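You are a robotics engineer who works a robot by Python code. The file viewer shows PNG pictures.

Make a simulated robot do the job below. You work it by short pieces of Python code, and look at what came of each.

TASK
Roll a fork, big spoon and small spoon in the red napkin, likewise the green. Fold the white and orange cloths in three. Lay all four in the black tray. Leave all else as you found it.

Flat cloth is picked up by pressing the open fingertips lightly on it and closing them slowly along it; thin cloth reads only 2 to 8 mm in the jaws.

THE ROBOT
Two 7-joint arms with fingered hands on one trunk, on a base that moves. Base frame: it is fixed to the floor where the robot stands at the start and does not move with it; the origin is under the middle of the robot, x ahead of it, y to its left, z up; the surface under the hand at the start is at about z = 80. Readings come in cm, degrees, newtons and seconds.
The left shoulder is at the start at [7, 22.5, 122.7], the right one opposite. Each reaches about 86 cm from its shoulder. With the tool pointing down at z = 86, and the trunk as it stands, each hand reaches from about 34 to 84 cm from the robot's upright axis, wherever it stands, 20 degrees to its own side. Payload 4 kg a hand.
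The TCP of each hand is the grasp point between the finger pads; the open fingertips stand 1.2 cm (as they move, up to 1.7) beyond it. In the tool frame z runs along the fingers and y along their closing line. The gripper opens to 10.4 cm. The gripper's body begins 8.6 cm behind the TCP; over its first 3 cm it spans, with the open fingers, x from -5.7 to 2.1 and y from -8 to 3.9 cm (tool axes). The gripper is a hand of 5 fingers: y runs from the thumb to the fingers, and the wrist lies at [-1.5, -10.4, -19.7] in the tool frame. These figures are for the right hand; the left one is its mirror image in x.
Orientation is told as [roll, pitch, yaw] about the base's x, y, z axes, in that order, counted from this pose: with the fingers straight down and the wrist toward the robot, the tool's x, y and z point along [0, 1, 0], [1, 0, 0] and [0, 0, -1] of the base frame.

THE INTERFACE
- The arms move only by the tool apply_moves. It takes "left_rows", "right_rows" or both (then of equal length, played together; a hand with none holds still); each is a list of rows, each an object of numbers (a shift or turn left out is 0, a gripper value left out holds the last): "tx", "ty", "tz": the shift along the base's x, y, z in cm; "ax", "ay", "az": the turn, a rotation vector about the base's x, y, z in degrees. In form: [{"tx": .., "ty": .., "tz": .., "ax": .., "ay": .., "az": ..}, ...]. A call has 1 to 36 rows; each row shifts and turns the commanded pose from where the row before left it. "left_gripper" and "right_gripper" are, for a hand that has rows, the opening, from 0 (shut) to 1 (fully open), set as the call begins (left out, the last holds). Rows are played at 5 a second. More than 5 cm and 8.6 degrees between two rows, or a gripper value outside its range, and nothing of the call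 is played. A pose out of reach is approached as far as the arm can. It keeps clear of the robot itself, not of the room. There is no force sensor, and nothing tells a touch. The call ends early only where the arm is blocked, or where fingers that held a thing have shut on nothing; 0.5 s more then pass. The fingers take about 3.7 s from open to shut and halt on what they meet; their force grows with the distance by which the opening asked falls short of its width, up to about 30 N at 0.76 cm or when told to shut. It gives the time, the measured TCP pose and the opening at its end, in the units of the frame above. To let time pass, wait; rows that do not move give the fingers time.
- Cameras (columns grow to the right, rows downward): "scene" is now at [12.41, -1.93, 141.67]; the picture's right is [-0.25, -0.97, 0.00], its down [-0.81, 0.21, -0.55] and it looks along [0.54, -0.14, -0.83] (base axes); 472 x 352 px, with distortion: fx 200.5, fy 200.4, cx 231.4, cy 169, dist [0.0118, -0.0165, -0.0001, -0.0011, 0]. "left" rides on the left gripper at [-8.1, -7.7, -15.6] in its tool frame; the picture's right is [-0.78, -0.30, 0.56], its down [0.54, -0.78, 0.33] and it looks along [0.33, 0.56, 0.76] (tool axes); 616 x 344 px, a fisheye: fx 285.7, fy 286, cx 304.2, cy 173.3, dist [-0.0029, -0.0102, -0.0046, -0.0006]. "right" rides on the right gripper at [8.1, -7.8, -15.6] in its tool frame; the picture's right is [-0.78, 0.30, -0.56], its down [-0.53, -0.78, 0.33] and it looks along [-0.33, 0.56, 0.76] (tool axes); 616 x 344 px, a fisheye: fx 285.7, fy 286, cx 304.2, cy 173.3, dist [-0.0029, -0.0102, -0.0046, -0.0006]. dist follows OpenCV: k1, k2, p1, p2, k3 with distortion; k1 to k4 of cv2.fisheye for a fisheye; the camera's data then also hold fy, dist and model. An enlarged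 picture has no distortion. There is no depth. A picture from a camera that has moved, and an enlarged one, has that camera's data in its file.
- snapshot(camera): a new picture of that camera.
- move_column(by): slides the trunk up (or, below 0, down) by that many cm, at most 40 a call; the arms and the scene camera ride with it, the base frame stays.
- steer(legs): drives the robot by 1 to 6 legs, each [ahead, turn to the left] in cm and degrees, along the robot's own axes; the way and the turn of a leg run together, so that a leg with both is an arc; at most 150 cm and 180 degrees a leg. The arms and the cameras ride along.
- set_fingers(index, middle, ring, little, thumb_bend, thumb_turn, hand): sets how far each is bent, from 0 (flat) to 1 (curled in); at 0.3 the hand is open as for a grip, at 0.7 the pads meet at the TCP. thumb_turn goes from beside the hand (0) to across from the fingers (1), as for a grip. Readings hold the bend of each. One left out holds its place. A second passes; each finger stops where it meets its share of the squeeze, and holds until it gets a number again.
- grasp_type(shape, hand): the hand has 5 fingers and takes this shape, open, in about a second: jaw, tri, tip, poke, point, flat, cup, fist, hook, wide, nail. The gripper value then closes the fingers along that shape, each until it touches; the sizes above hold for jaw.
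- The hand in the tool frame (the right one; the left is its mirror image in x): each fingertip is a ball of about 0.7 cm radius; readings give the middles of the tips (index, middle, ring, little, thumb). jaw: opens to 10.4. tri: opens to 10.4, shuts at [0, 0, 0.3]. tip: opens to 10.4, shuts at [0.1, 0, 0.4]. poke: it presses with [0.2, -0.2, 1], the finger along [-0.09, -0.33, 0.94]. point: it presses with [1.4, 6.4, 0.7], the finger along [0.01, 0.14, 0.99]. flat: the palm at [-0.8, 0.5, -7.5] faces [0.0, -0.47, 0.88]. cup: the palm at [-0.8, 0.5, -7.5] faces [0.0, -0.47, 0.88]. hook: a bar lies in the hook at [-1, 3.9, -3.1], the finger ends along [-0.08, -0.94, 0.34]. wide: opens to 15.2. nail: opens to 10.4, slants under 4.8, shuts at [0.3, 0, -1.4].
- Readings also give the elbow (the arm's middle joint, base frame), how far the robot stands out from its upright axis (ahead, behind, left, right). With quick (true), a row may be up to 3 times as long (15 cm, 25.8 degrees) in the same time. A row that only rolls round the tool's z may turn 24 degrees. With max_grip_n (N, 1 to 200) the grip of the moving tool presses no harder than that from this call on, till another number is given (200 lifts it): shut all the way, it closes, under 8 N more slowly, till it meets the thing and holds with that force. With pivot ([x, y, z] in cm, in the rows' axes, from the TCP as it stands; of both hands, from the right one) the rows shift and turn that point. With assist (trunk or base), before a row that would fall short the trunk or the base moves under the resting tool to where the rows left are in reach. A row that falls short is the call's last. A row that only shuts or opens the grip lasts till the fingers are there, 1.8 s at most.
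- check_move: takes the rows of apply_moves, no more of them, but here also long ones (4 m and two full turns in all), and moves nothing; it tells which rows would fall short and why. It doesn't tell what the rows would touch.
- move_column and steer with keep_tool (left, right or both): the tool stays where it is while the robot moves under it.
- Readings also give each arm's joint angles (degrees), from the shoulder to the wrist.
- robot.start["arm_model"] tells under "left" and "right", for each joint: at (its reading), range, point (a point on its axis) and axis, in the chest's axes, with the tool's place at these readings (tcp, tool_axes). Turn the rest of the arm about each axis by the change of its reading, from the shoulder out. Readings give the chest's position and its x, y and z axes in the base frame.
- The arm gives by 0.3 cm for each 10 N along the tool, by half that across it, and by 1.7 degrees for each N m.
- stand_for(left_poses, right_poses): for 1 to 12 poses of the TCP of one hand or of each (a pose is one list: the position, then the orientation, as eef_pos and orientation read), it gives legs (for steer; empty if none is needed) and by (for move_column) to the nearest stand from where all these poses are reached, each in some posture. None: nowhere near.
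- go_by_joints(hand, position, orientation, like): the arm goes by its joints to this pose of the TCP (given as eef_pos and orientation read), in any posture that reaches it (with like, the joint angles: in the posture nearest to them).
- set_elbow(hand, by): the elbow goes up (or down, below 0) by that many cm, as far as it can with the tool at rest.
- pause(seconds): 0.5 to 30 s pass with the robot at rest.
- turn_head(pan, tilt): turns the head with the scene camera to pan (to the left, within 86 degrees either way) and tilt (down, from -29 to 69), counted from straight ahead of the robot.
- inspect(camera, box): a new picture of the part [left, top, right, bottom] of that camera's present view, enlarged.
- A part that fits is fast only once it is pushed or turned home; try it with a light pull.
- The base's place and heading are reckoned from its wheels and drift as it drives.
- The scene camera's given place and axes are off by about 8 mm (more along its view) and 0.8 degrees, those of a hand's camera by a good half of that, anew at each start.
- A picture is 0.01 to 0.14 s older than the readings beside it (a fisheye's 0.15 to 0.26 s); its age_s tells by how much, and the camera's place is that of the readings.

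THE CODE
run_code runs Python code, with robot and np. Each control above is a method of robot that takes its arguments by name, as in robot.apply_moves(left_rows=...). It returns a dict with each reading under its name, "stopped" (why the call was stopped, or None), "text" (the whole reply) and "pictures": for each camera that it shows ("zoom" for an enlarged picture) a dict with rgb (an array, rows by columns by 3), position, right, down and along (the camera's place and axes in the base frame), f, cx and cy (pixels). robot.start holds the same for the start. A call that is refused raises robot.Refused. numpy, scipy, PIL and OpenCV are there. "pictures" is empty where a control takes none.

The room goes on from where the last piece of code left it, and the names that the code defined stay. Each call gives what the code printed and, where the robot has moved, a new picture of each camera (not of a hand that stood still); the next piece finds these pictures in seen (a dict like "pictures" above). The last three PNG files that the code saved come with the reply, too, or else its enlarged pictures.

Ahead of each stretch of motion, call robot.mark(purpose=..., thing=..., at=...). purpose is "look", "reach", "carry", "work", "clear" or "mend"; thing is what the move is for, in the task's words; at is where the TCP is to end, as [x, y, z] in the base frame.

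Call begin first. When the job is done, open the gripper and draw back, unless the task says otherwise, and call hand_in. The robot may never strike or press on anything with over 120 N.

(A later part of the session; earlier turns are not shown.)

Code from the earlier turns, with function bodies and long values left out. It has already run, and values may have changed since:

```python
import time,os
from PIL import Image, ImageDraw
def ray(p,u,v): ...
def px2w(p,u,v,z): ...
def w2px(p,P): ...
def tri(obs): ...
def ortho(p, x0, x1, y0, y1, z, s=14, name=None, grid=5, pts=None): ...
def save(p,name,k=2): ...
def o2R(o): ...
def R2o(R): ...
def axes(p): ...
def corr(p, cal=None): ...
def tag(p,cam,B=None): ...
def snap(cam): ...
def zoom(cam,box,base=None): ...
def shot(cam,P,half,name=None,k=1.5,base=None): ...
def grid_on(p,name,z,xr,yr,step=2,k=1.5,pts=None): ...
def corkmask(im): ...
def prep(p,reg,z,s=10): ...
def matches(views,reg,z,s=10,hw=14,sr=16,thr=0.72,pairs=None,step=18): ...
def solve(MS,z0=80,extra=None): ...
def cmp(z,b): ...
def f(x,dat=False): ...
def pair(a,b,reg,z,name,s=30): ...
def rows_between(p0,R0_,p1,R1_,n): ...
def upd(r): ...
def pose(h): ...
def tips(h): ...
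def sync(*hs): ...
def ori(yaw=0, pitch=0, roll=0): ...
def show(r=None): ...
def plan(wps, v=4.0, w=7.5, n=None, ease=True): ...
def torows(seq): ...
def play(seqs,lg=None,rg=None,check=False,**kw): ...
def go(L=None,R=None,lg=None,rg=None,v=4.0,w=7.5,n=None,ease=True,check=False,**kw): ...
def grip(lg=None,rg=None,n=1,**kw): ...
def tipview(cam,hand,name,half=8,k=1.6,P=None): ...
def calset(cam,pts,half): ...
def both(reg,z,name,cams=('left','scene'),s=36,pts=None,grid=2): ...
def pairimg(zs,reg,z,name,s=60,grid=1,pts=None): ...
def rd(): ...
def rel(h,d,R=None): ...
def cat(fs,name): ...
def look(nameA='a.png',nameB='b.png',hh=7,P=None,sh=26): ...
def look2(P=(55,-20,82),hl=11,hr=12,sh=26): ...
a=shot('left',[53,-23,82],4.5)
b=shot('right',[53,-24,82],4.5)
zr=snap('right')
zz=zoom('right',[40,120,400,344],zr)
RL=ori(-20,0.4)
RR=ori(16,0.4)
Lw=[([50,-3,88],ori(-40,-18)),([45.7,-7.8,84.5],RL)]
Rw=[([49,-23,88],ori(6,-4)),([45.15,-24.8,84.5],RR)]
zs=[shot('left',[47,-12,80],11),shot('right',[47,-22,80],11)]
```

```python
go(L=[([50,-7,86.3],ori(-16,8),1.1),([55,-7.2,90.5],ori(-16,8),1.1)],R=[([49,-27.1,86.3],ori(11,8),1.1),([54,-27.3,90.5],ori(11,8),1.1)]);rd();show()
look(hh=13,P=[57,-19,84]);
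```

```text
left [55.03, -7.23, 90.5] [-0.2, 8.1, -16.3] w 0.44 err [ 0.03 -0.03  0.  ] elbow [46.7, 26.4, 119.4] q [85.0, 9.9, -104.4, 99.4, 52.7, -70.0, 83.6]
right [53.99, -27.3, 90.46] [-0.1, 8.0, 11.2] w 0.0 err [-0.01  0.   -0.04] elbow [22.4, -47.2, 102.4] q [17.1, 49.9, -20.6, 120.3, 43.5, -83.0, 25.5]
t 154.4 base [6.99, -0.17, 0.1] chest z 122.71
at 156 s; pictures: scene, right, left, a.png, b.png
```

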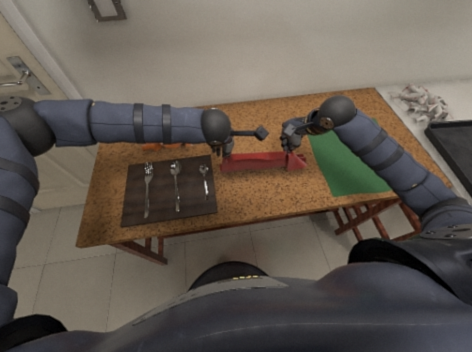

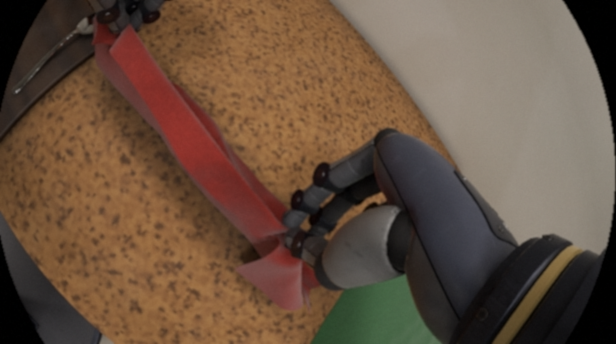

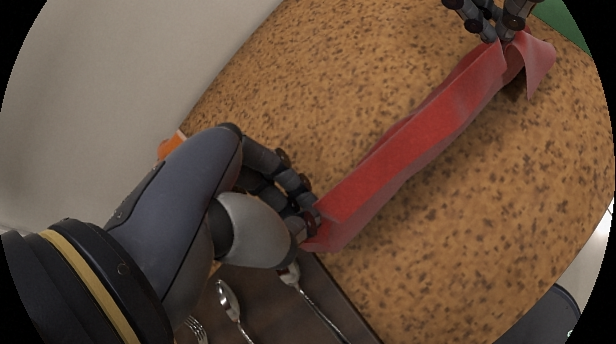

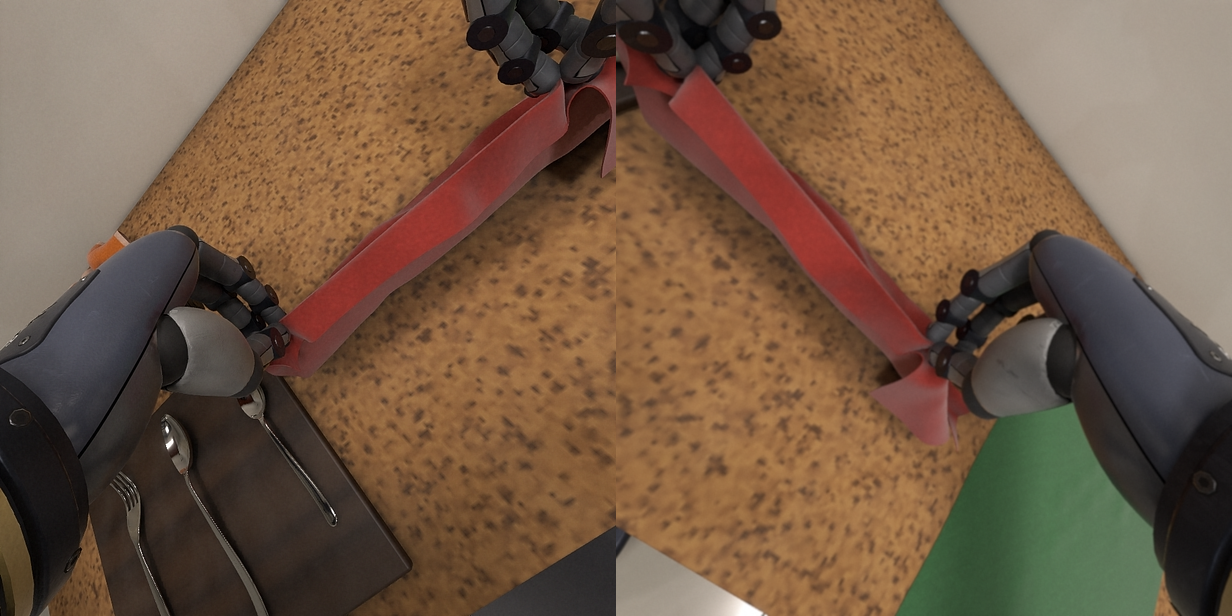

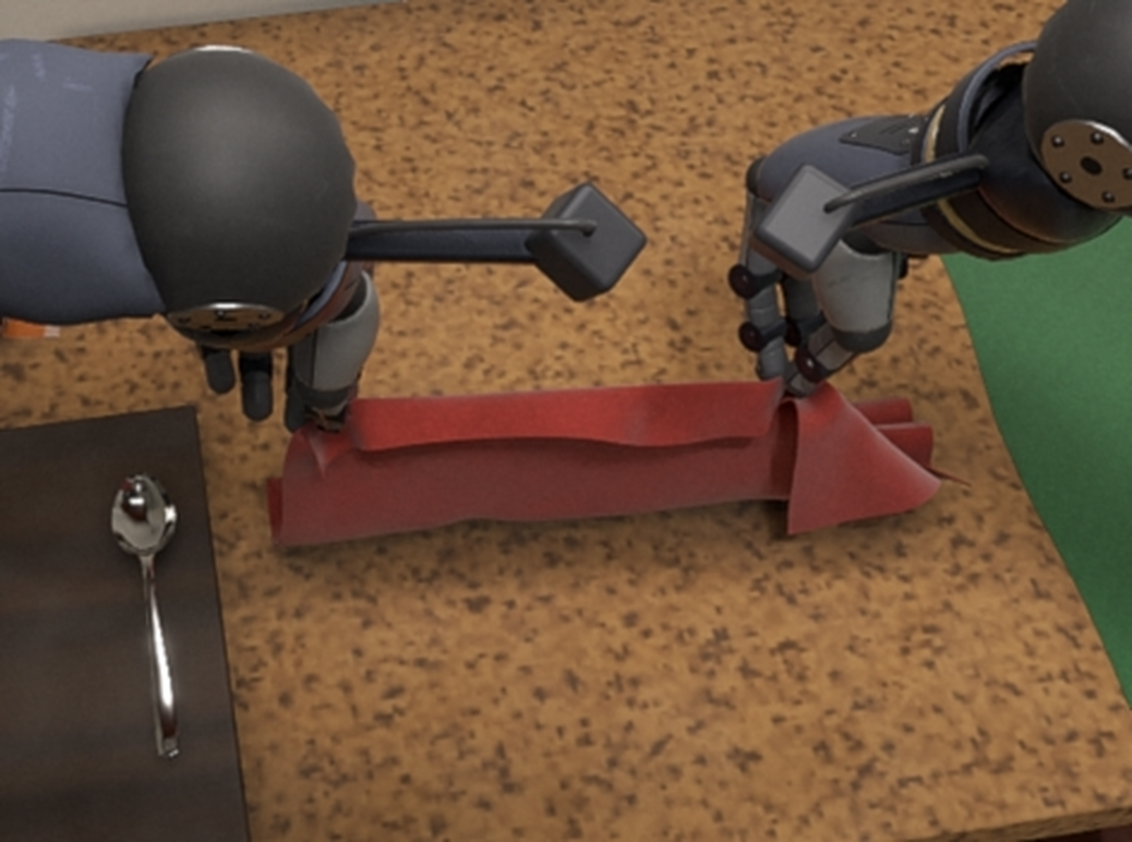

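```python
Lw=[([59,-7.4,94],ori(-14,38),1.1)];Rw=[([58,-27.5,94],ori(10,38),1.1)]
go(L=Lw,R=Rw,w=5,check=True)
go(L=Lw,R=Rw,w=5);rd();show()
a=shot('left',[62,-19,82],14);b=shot('right',[62,-19,82],14);cat([Image.fromarray(a['rgb']),Image.fromarray(b['rgb'])],'a.png')
shot('scene',[58,-20,85],26,'b.png',2.4);
```

```text
8 rows: every row is in reach
left fingertips at the last pose, as now bent (base frame): [[59.8, -8.2, 92.8], [59.2, -6.4, 93.6], [60.2, -4.8, 93.6], [61.4, -3.7, 94.4], [59.3, -7.8, 93.8]]
right fingertips at the last pose, as now bent (base frame): [[58.0, -26.5, 93.5], [57.8, -28.5, 93.9], [62.0, -29.3, 99.4], [62.5, -30.5, 99.8], [57.4, -27.3, 94.3]]
left [58.97, -7.41, 93.97] [-0.4, 37.9, -14.3] w 0.42 err [-0.03 -0.01 -0.03] elbow [46.8, 19.4, 119.8] q [85.4, -2.3, -95.6, 59.3, 89.6, -83.4, 47.5]
right [58.03, -27.5, 94.05] [-0.2, 38.1, 10.0] w 0.0 err [0.03 0.   0.05] elbow [35.8, -42.5, 107.7] q [52.2, 39.8, -42.6, 88.1, 60.0, -108.5, 21.7]
t 158.4 base [6.99, -0.17, 0.1] chest z 122.6
at 159 s; pictures: scene, right, left, a.png, b.png
```

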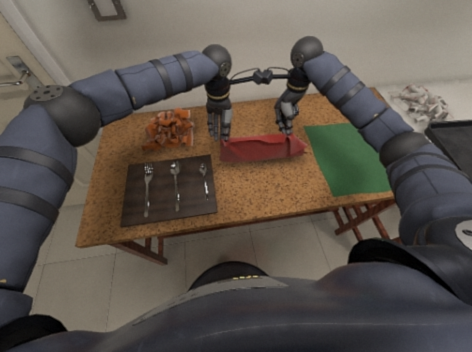

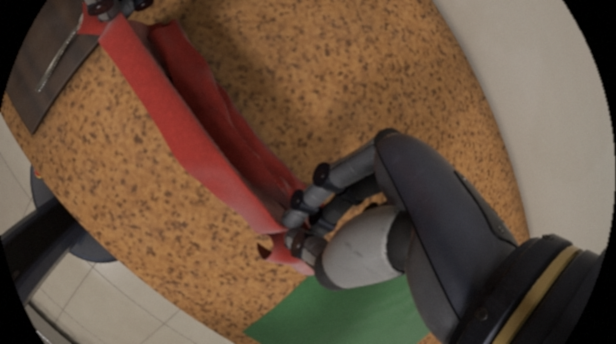

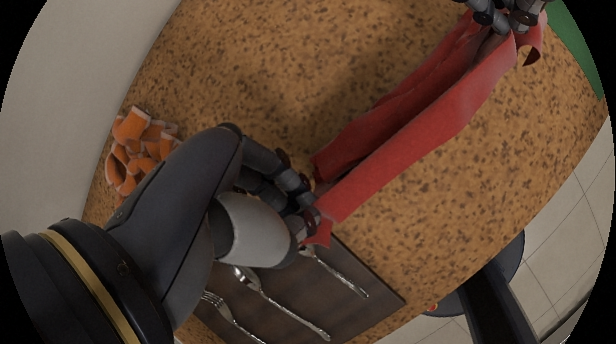

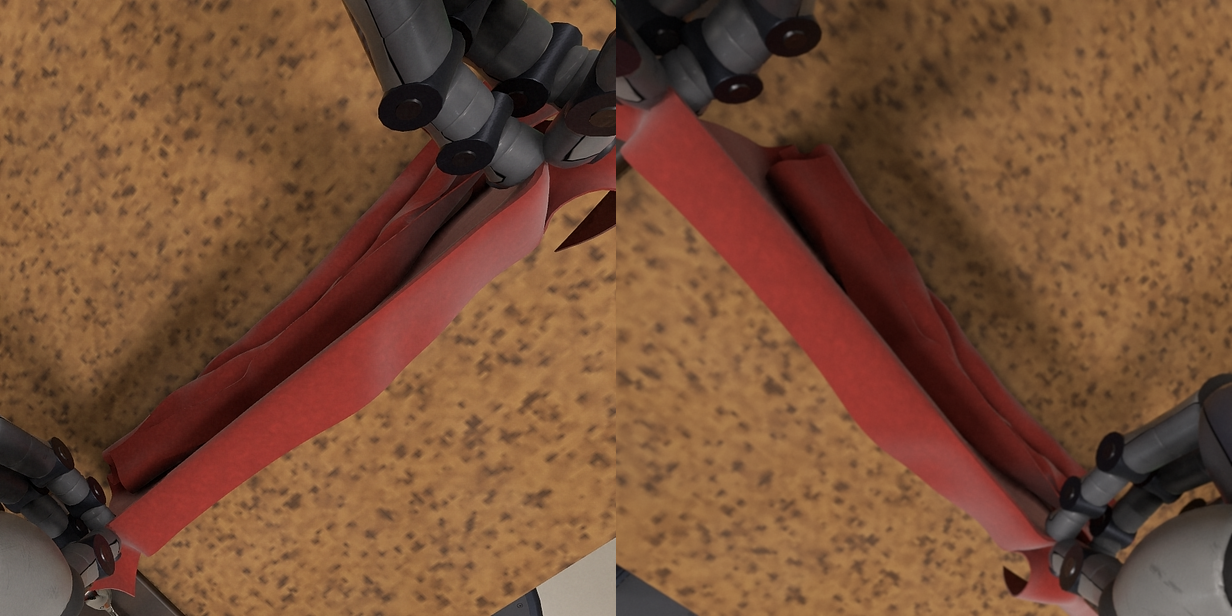

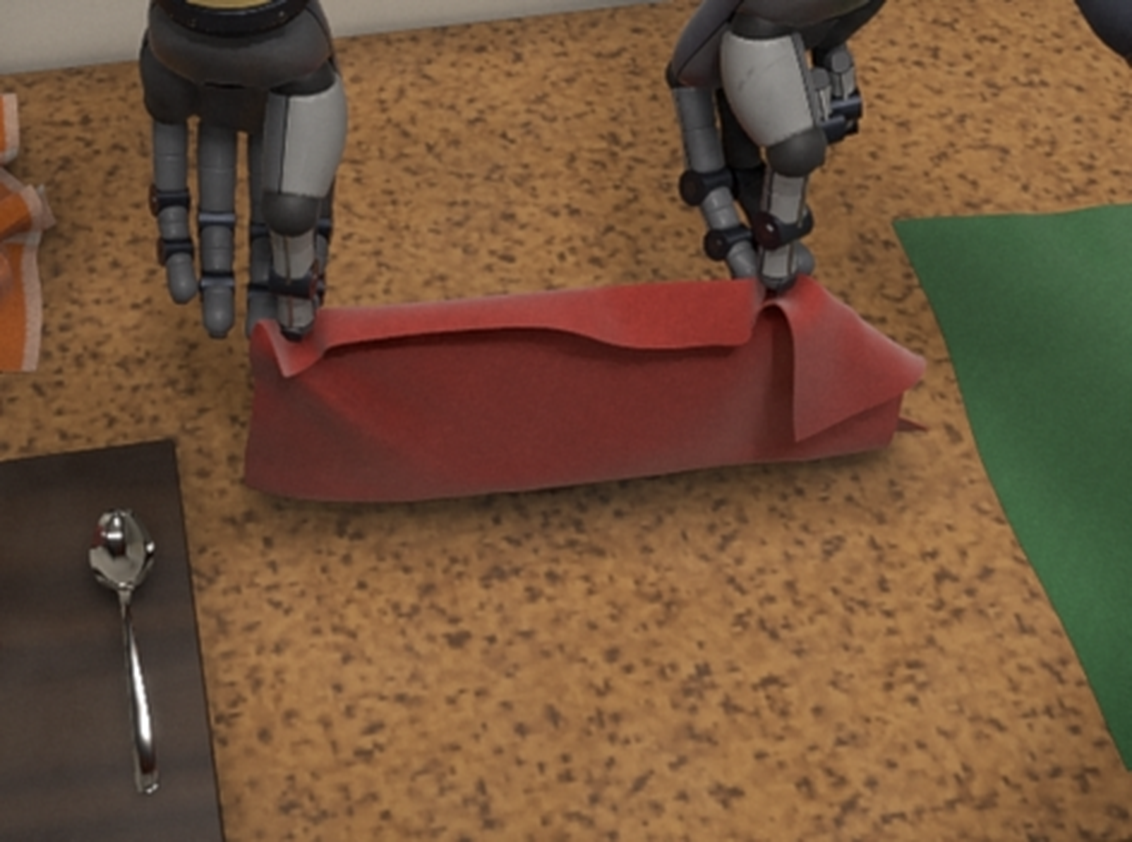

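```python
a=shot('left',[62,-12,82],8);b=shot('right',[62,-10,82],7);cat([Image.fromarray(a['rgb']).resize((800,800)),Image.fromarray(b['rgb']).resize((800,800))],'a.png')
c=shot('left',[61,-25,82],8);d=shot('right',[61,-25,82],8);cat([Image.fromarray(c['rgb']).resize((800,800)),Image.fromarray(d['rgb']).resize((800,800))],'b.png')
e=shot('left',[61,-19,82],15);ortho(e,52,70,-38,-2,82,s=36,name='c.png',grid=2);print(e['position'])
```

```text
[ 60.58845155 -16.01617862 111.69946673]
at 159 s; pictures: a.png, b.png, c.png
```

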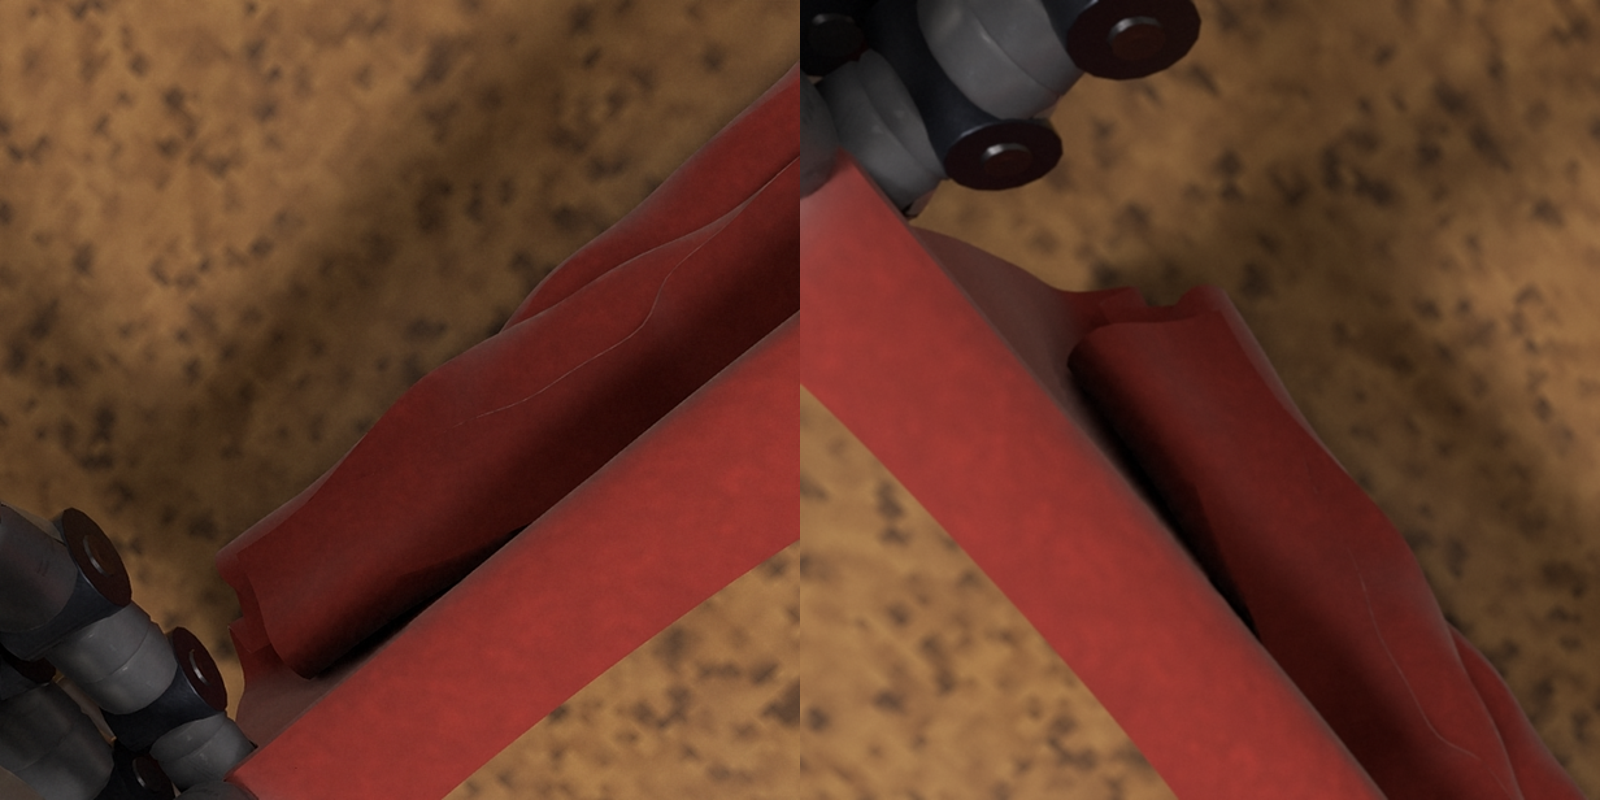

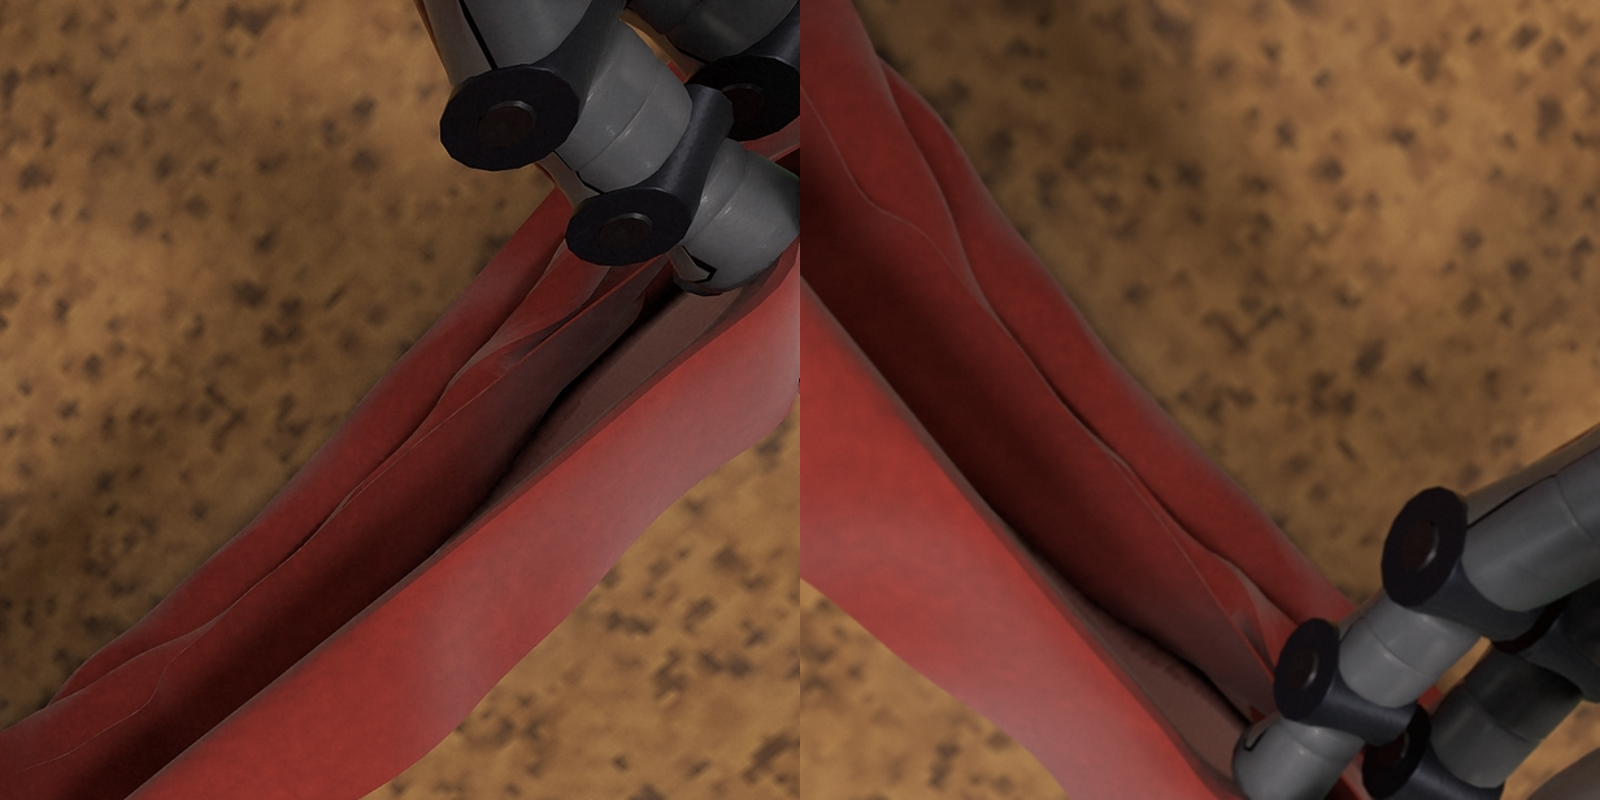

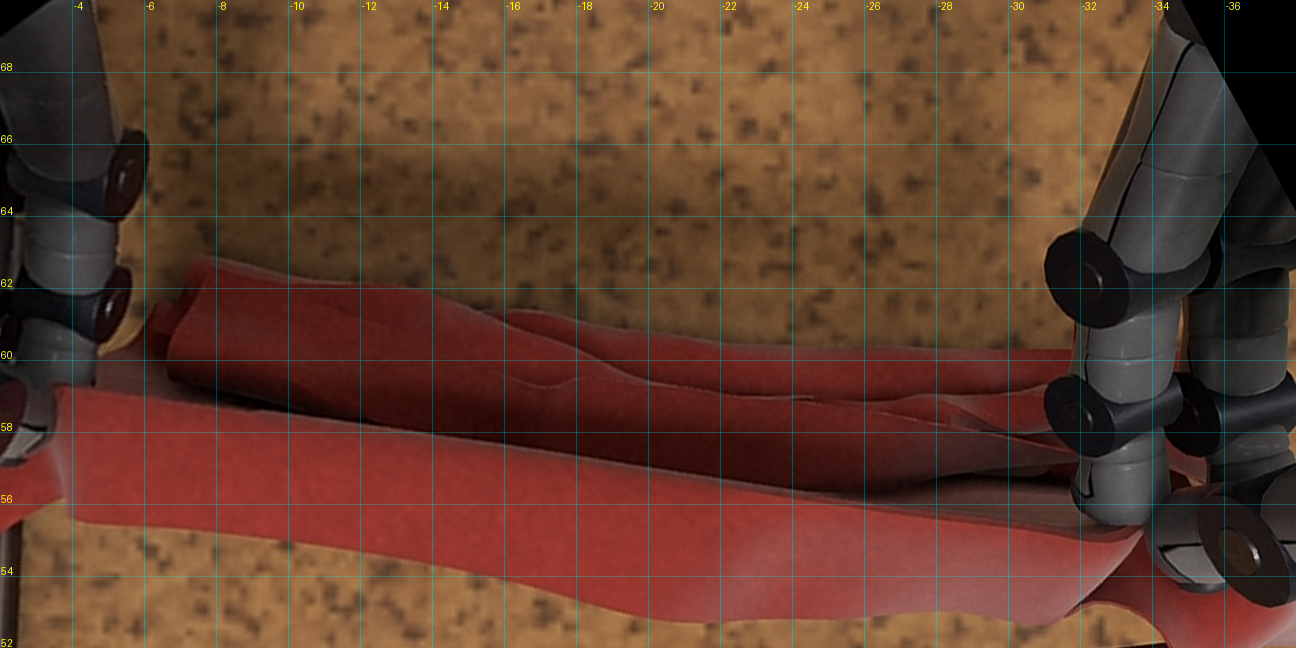

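```python
Lw=[([52,-7.1,91.5],ori(-17,36),1.6),([45,-6.8,86.5],ori(-19,34),1.6),([42.6,-6.7,84.2],ori(-19,34),1.2),([43.4,-6.7,81.9],ori(-19,34),0.9)]
Rw=[([51,-27.2,91.5],ori(12,36),1.6),([43.8,-26.9,86.5],ori(14,34),1.6),([41.4,-26.8,84.2],ori(14,34),1.2),([42.2,-26.8,81.9],ori(14,34),0.9)]
go(L=Lw,R=Rw,check=True)
```

```text
17 rows: every row is in reach
left fingertips at the last pose, as now bent (base frame): [[44.2, -7.6, 80.8], [43.7, -5.8, 81.5], [44.8, -4.2, 81.6], [46.0, -3.2, 82.4], [43.7, -7.1, 81.8]]
right fingertips at the last pose, as now bent (base frame): [[42.1, -25.8, 81.4], [42.0, -27.8, 81.8], [45.9, -28.5, 87.5], [46.5, -29.6, 87.9], [41.5, -26.7, 82.2]]
at 159 s; pictures: scene
```

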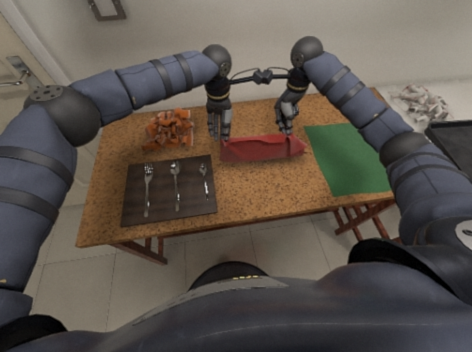

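```python
Lw[-1]=([43.2,-6.7,82.8],ori(-19,34),0.9);Rw[-1]=([42.0,-26.8,82.6],ori(14,34),0.9)
go(L=Lw,R=Rw);rd();show()
a=shot('left',[52,-17,81],17);b=shot('right',[52,-20,81],17);cat([Image.fromarray(a['rgb']),Image.fromarray(b['rgb'])],'a.png')
shot('scene',[50,-20,81],26,'b.png',2.4);
```

```text
left [43.22, -6.73, 82.76] [0.1, 34.4, -19.0] w 0.42 err [ 0.02 -0.03 -0.04] elbow [45.7, 23.7, 113.4] q [74.5, 5.2, -105.1, 94.1, 70.3, -74.6, 74.6]
right [42.01, -26.79, 82.49] [0.1, 34.0, 13.8] w 0.0 err [ 0.01  0.01 -0.11] elbow [23.3, -50.2, 107.2] q [26.3, 59.8, -49.9, 119.4, 55.3, -84.8, 36.0]
t 162.5 base [6.99, -0.17, 0.1] chest z 122.71
at 163 s; pictures: scene, right, left, a.png, b.png
```

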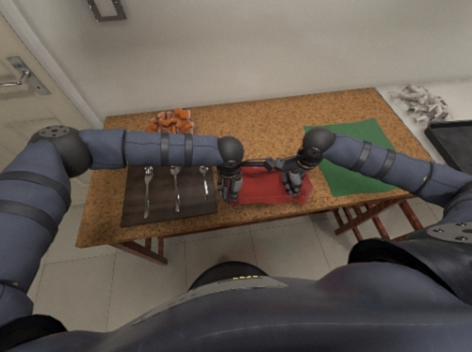

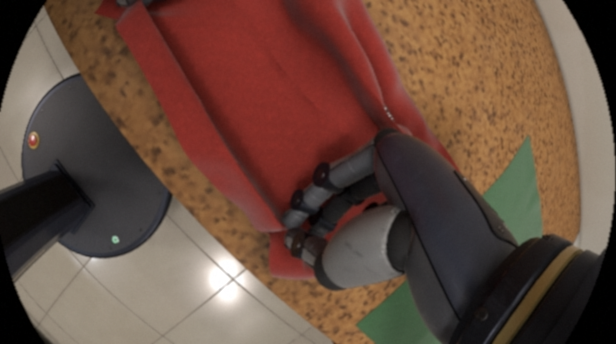

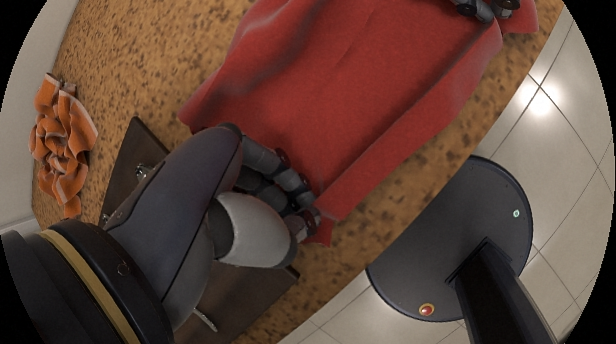

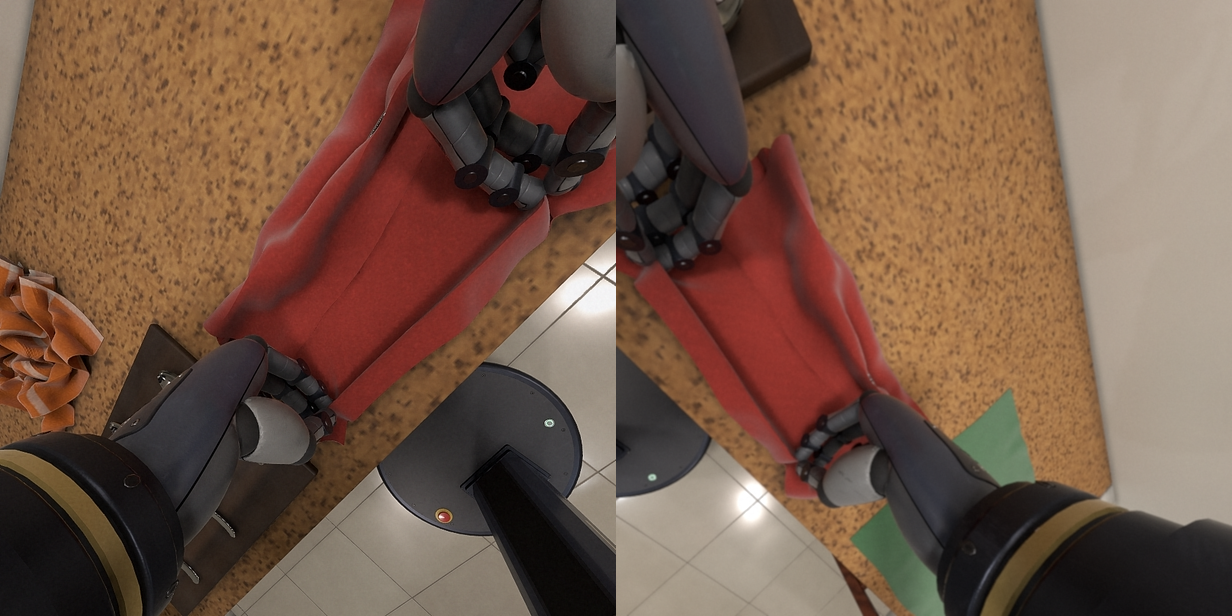

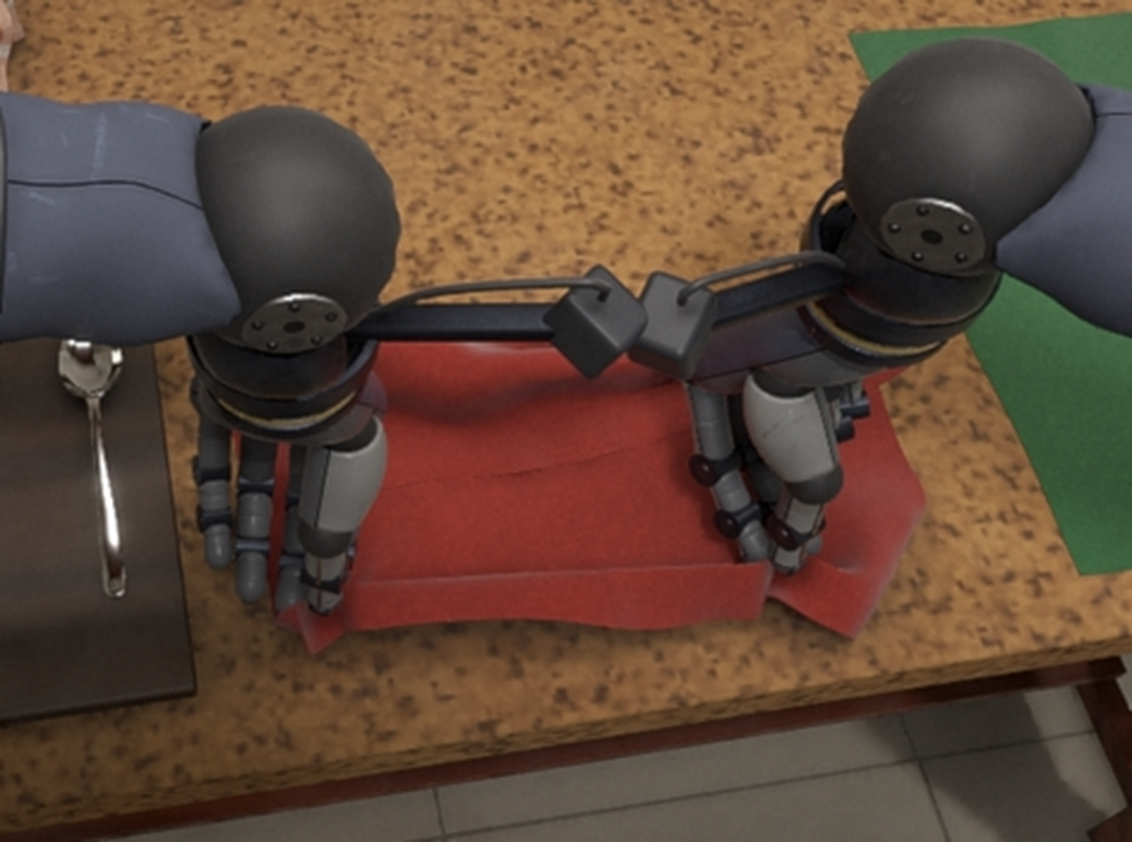

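```python
a=shot('left',[54,-18,81],16);b=shot('right',[54,-19,81],16)
ortho(a,38,64,-38,-2,80.6,s=30,name='a.png',grid=2);ortho(b,38,64,-38,-2,80.6,s=30,name='b.png',grid=2);print(a['position'],b['position'])
```

```text
[ 42.9775099  -15.22681142 100.67210266] [ 42.62460471 -17.87336183  99.82956743]
at 163 s; pictures: a.png, b.png
```

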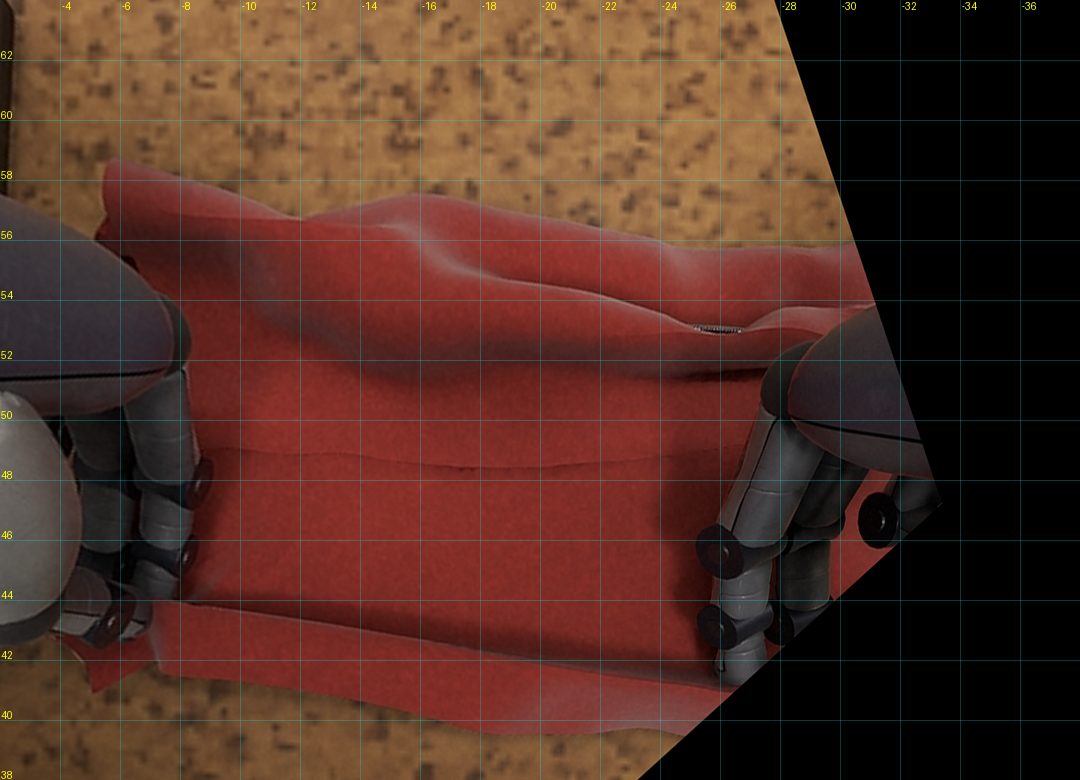

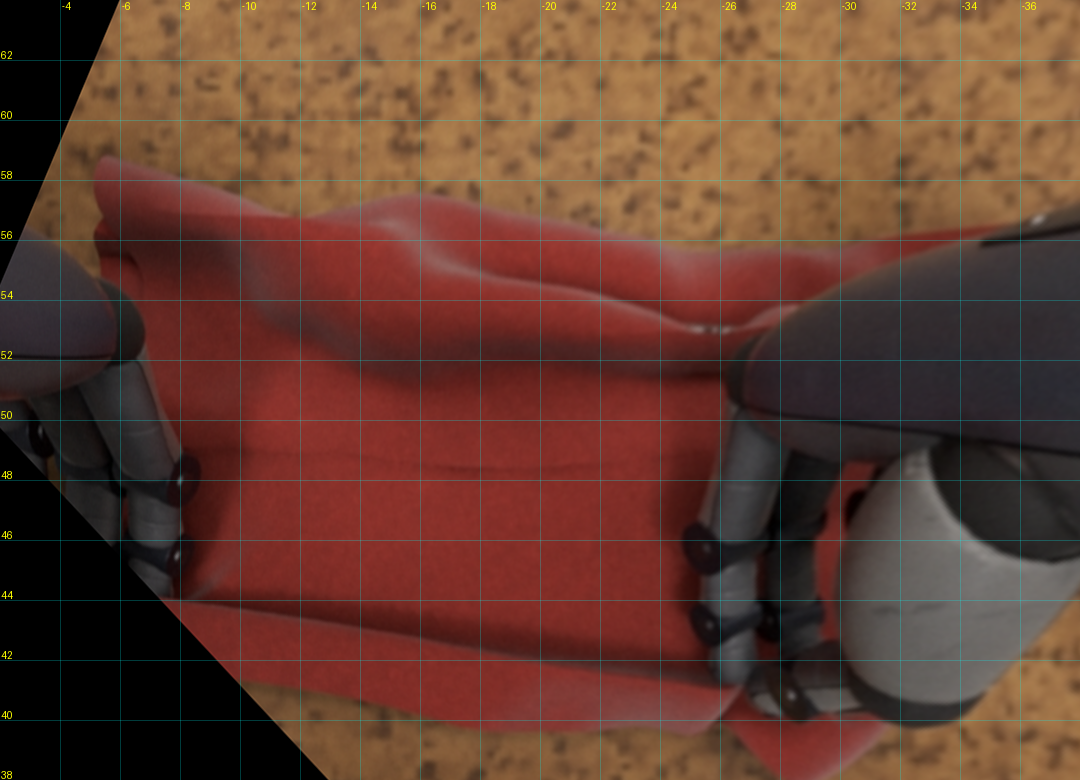

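```python
robot.mark(purpose='clear',thing='red napkin',at=[56,-7.5,87])
grip(lg=0.14,rg=0.14)
robot.mark(purpose='reach',thing='red napkin',at=[56,-7.5,87])
Lw=[([45.2,-6.5,85.6],ori(-18,34),1.5),([56,-7.3,87],ori(-4,32),2.5)];Rw=[([44,-27.6,85.4],ori(13,34),1.5),([54,-34,87],ori(-4,32),2.5)]
go(L=Lw,R=Rw,lg=0.36,rg=0.36);rd();show()
a=shot('left',[52,-14,81],16);b=shot('right',[52,-27,81],16)
ortho(a,36,62,-22,-2,80.8,s=30,name='/tmp/a.bmp',grid=2);ortho(b,36,62,-40,-20,80.8,s=30,name='/tmp/b.bmp',grid=2);cat(['/tmp/a.bmp','/tmp/b.bmp'],'a.png');print(a['position'],b['position'])
shot('scene',[50,-20,81],26,'b.png',2.4);
```

```text
left [55.94, -7.29, 86.97] [0.0, 32.2, -4.0] w 3.66 err [-0.06  0.01 -0.03] elbow [46.3, 22.3, 115.8] q [78.4, 2.7, -98.2, 73.0, 76.7, -76.6, 68.8]
right [54.03, -33.98, 87.0] [0.1, 32.1, -3.9] w 3.81 err [0.03 0.02 0.  ] elbow [27.5, -49.0, 108.2] q [38.3, 56.0, -43.0, 96.9, 61.6, -89.5, 32.7]
t 166.0 base [6.99, -0.17, 0.1] chest z 122.69
[ 57.24254868 -15.47395971 104.97871613] [ 56.76957178 -25.62151472 104.42367392]
at 166 s; pictures: scene, right, left, a.png, b.png
```

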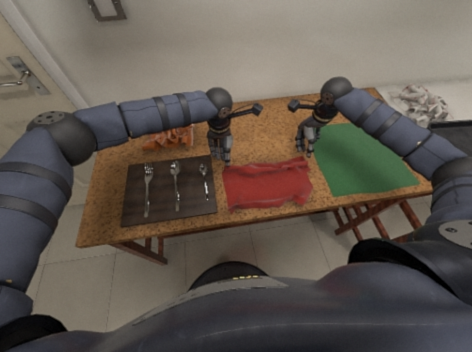

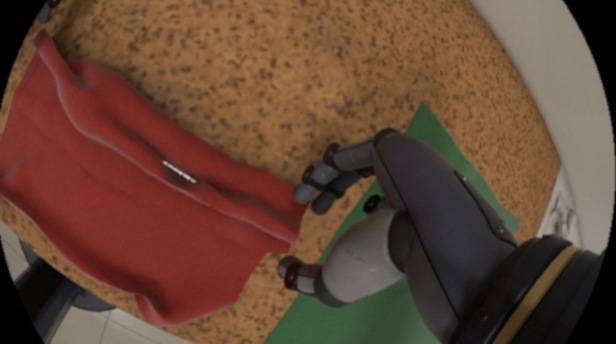

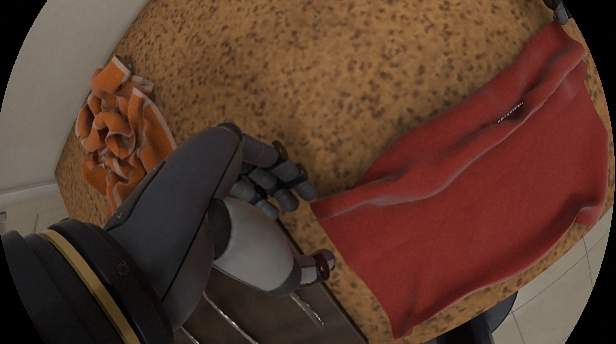

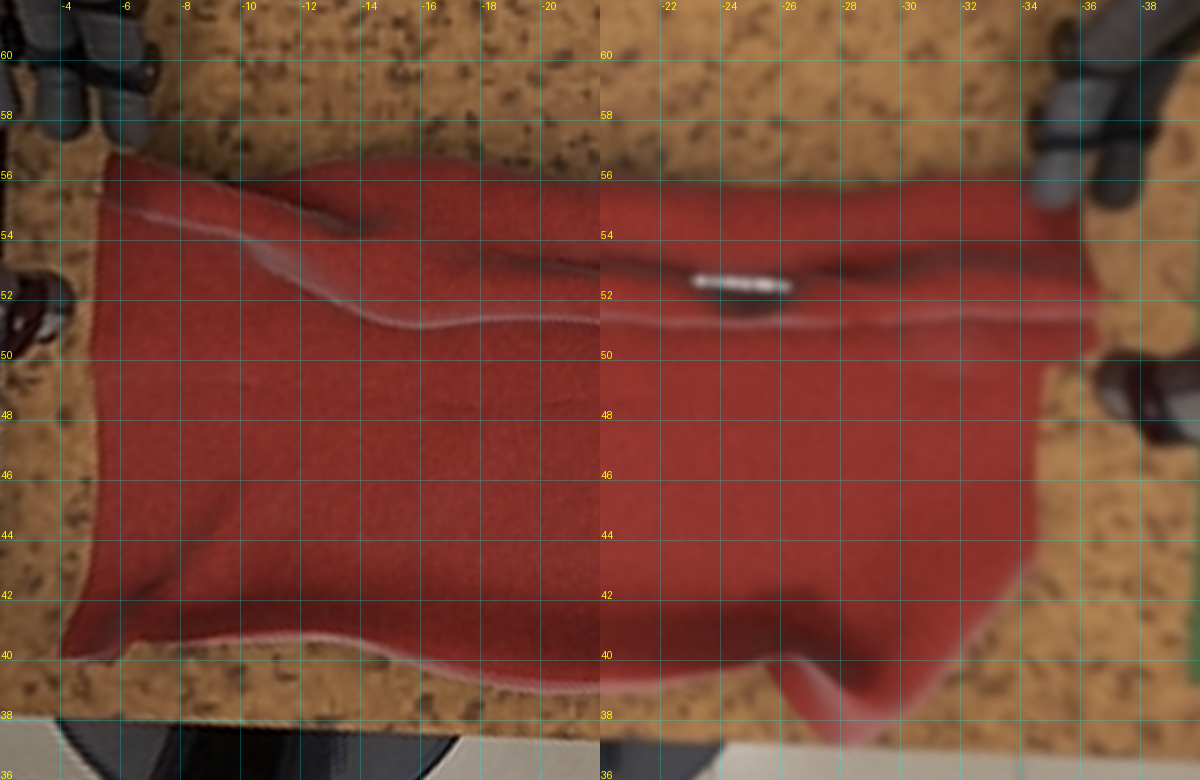

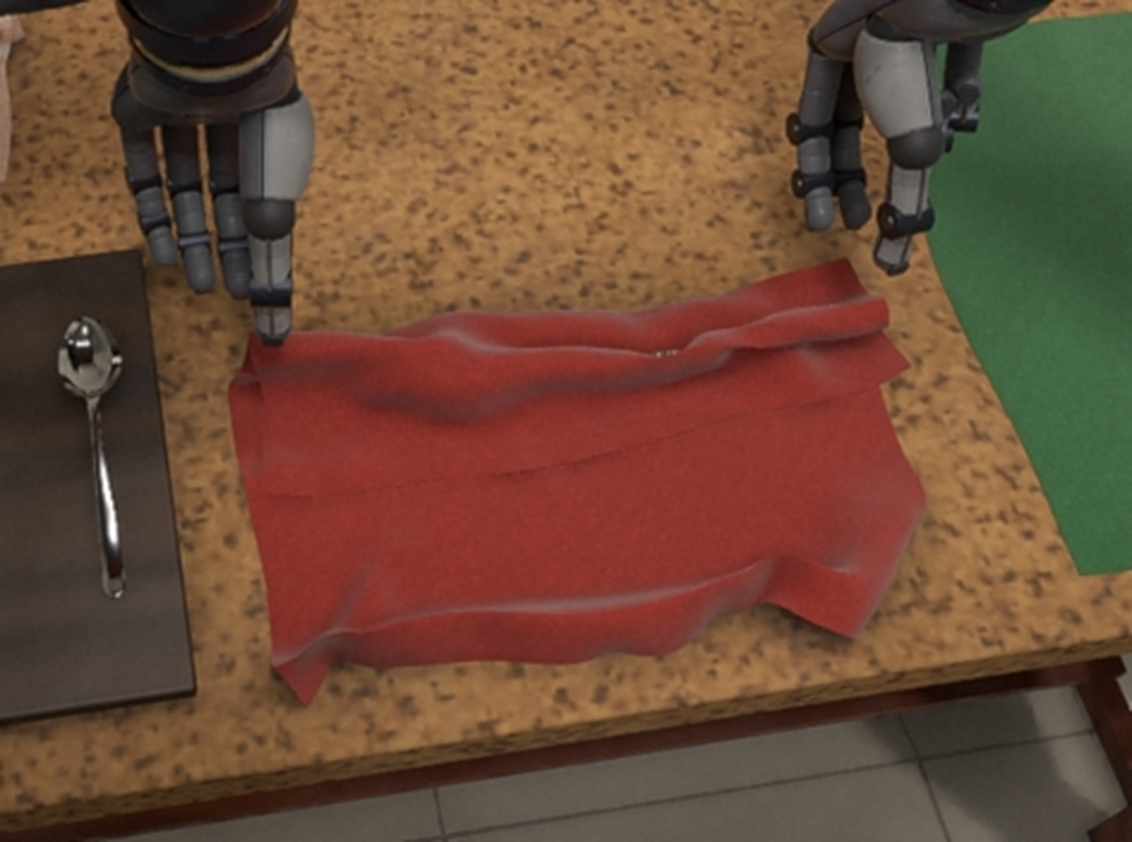

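```python
RP=ori(-3,12)
go(L=[([55.8,-7.4,84],RP,1.6),([55.7,-7.4,81.6],RP,0.9)],R=[([55.2,-33.9,84],RP,1.6),([55.2,-33.9,81.6],RP,0.9)],lg=0.2,rg=0.2);rd();show()
a=shot('left',pose('left')[0]+[0,-1,0],6);b=shot('right',pose('right')[0]+[0,1,0],6);cat([Image.fromarray(a['rgb']),Image.fromarray(b['rgb'])],'c.png')
go(L=[rel('left',[0,0,-0.3])],R=[rel('right',[0,0,-0.3])],lg=0,rg=0,n=5,ease=False,max_grip_n=20);time.sleep(0.6);rd();show()
look(hh=7,P=[52,-20,81]);
```

```text
left [55.73, -7.37, 81.58] [-0.1, 12.3, -3.1] w 2.09 err [ 0.03  0.03 -0.02] elbow [46.0, 23.2, 114.4] q [76.5, 4.1, -109.2, 86.0, 50.6, -68.5, 92.9]
right [55.24, -33.86, 81.62] [0.0, 11.8, -3.1] w 1.9 err [0.04 0.04 0.02] elbow [22.5, -50.6, 107.6] q [23.5, 60.9, -42.0, 105.6, 43.7, -63.9, 41.5]
t 167.6 base [7.0, -0.17, 0.1] chest z 122.73
left [55.65, -7.42, 81.57] [-0.2, 12.2, -3.2] w 0.0 err [-0.05 -0.02  0.27] elbow [46.0, 23.2, 114.3] q [76.4, 4.1, -109.2, 85.9, 50.5, -68.4, 92.9]
right [55.22, -33.86, 81.39] [0.0, 11.9, -3.1] w 0.0 err [0.02 0.04 0.09] elbow [22.5, -50.5, 107.4] q [23.4, 60.6, -42.1, 105.1, 43.6, -63.7, 41.3]
t 171.5 base [6.99, -0.17, 0.1] chest z 122.74
at 177 s; pictures: scene, right, left, c.png, a.png, b.png
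```

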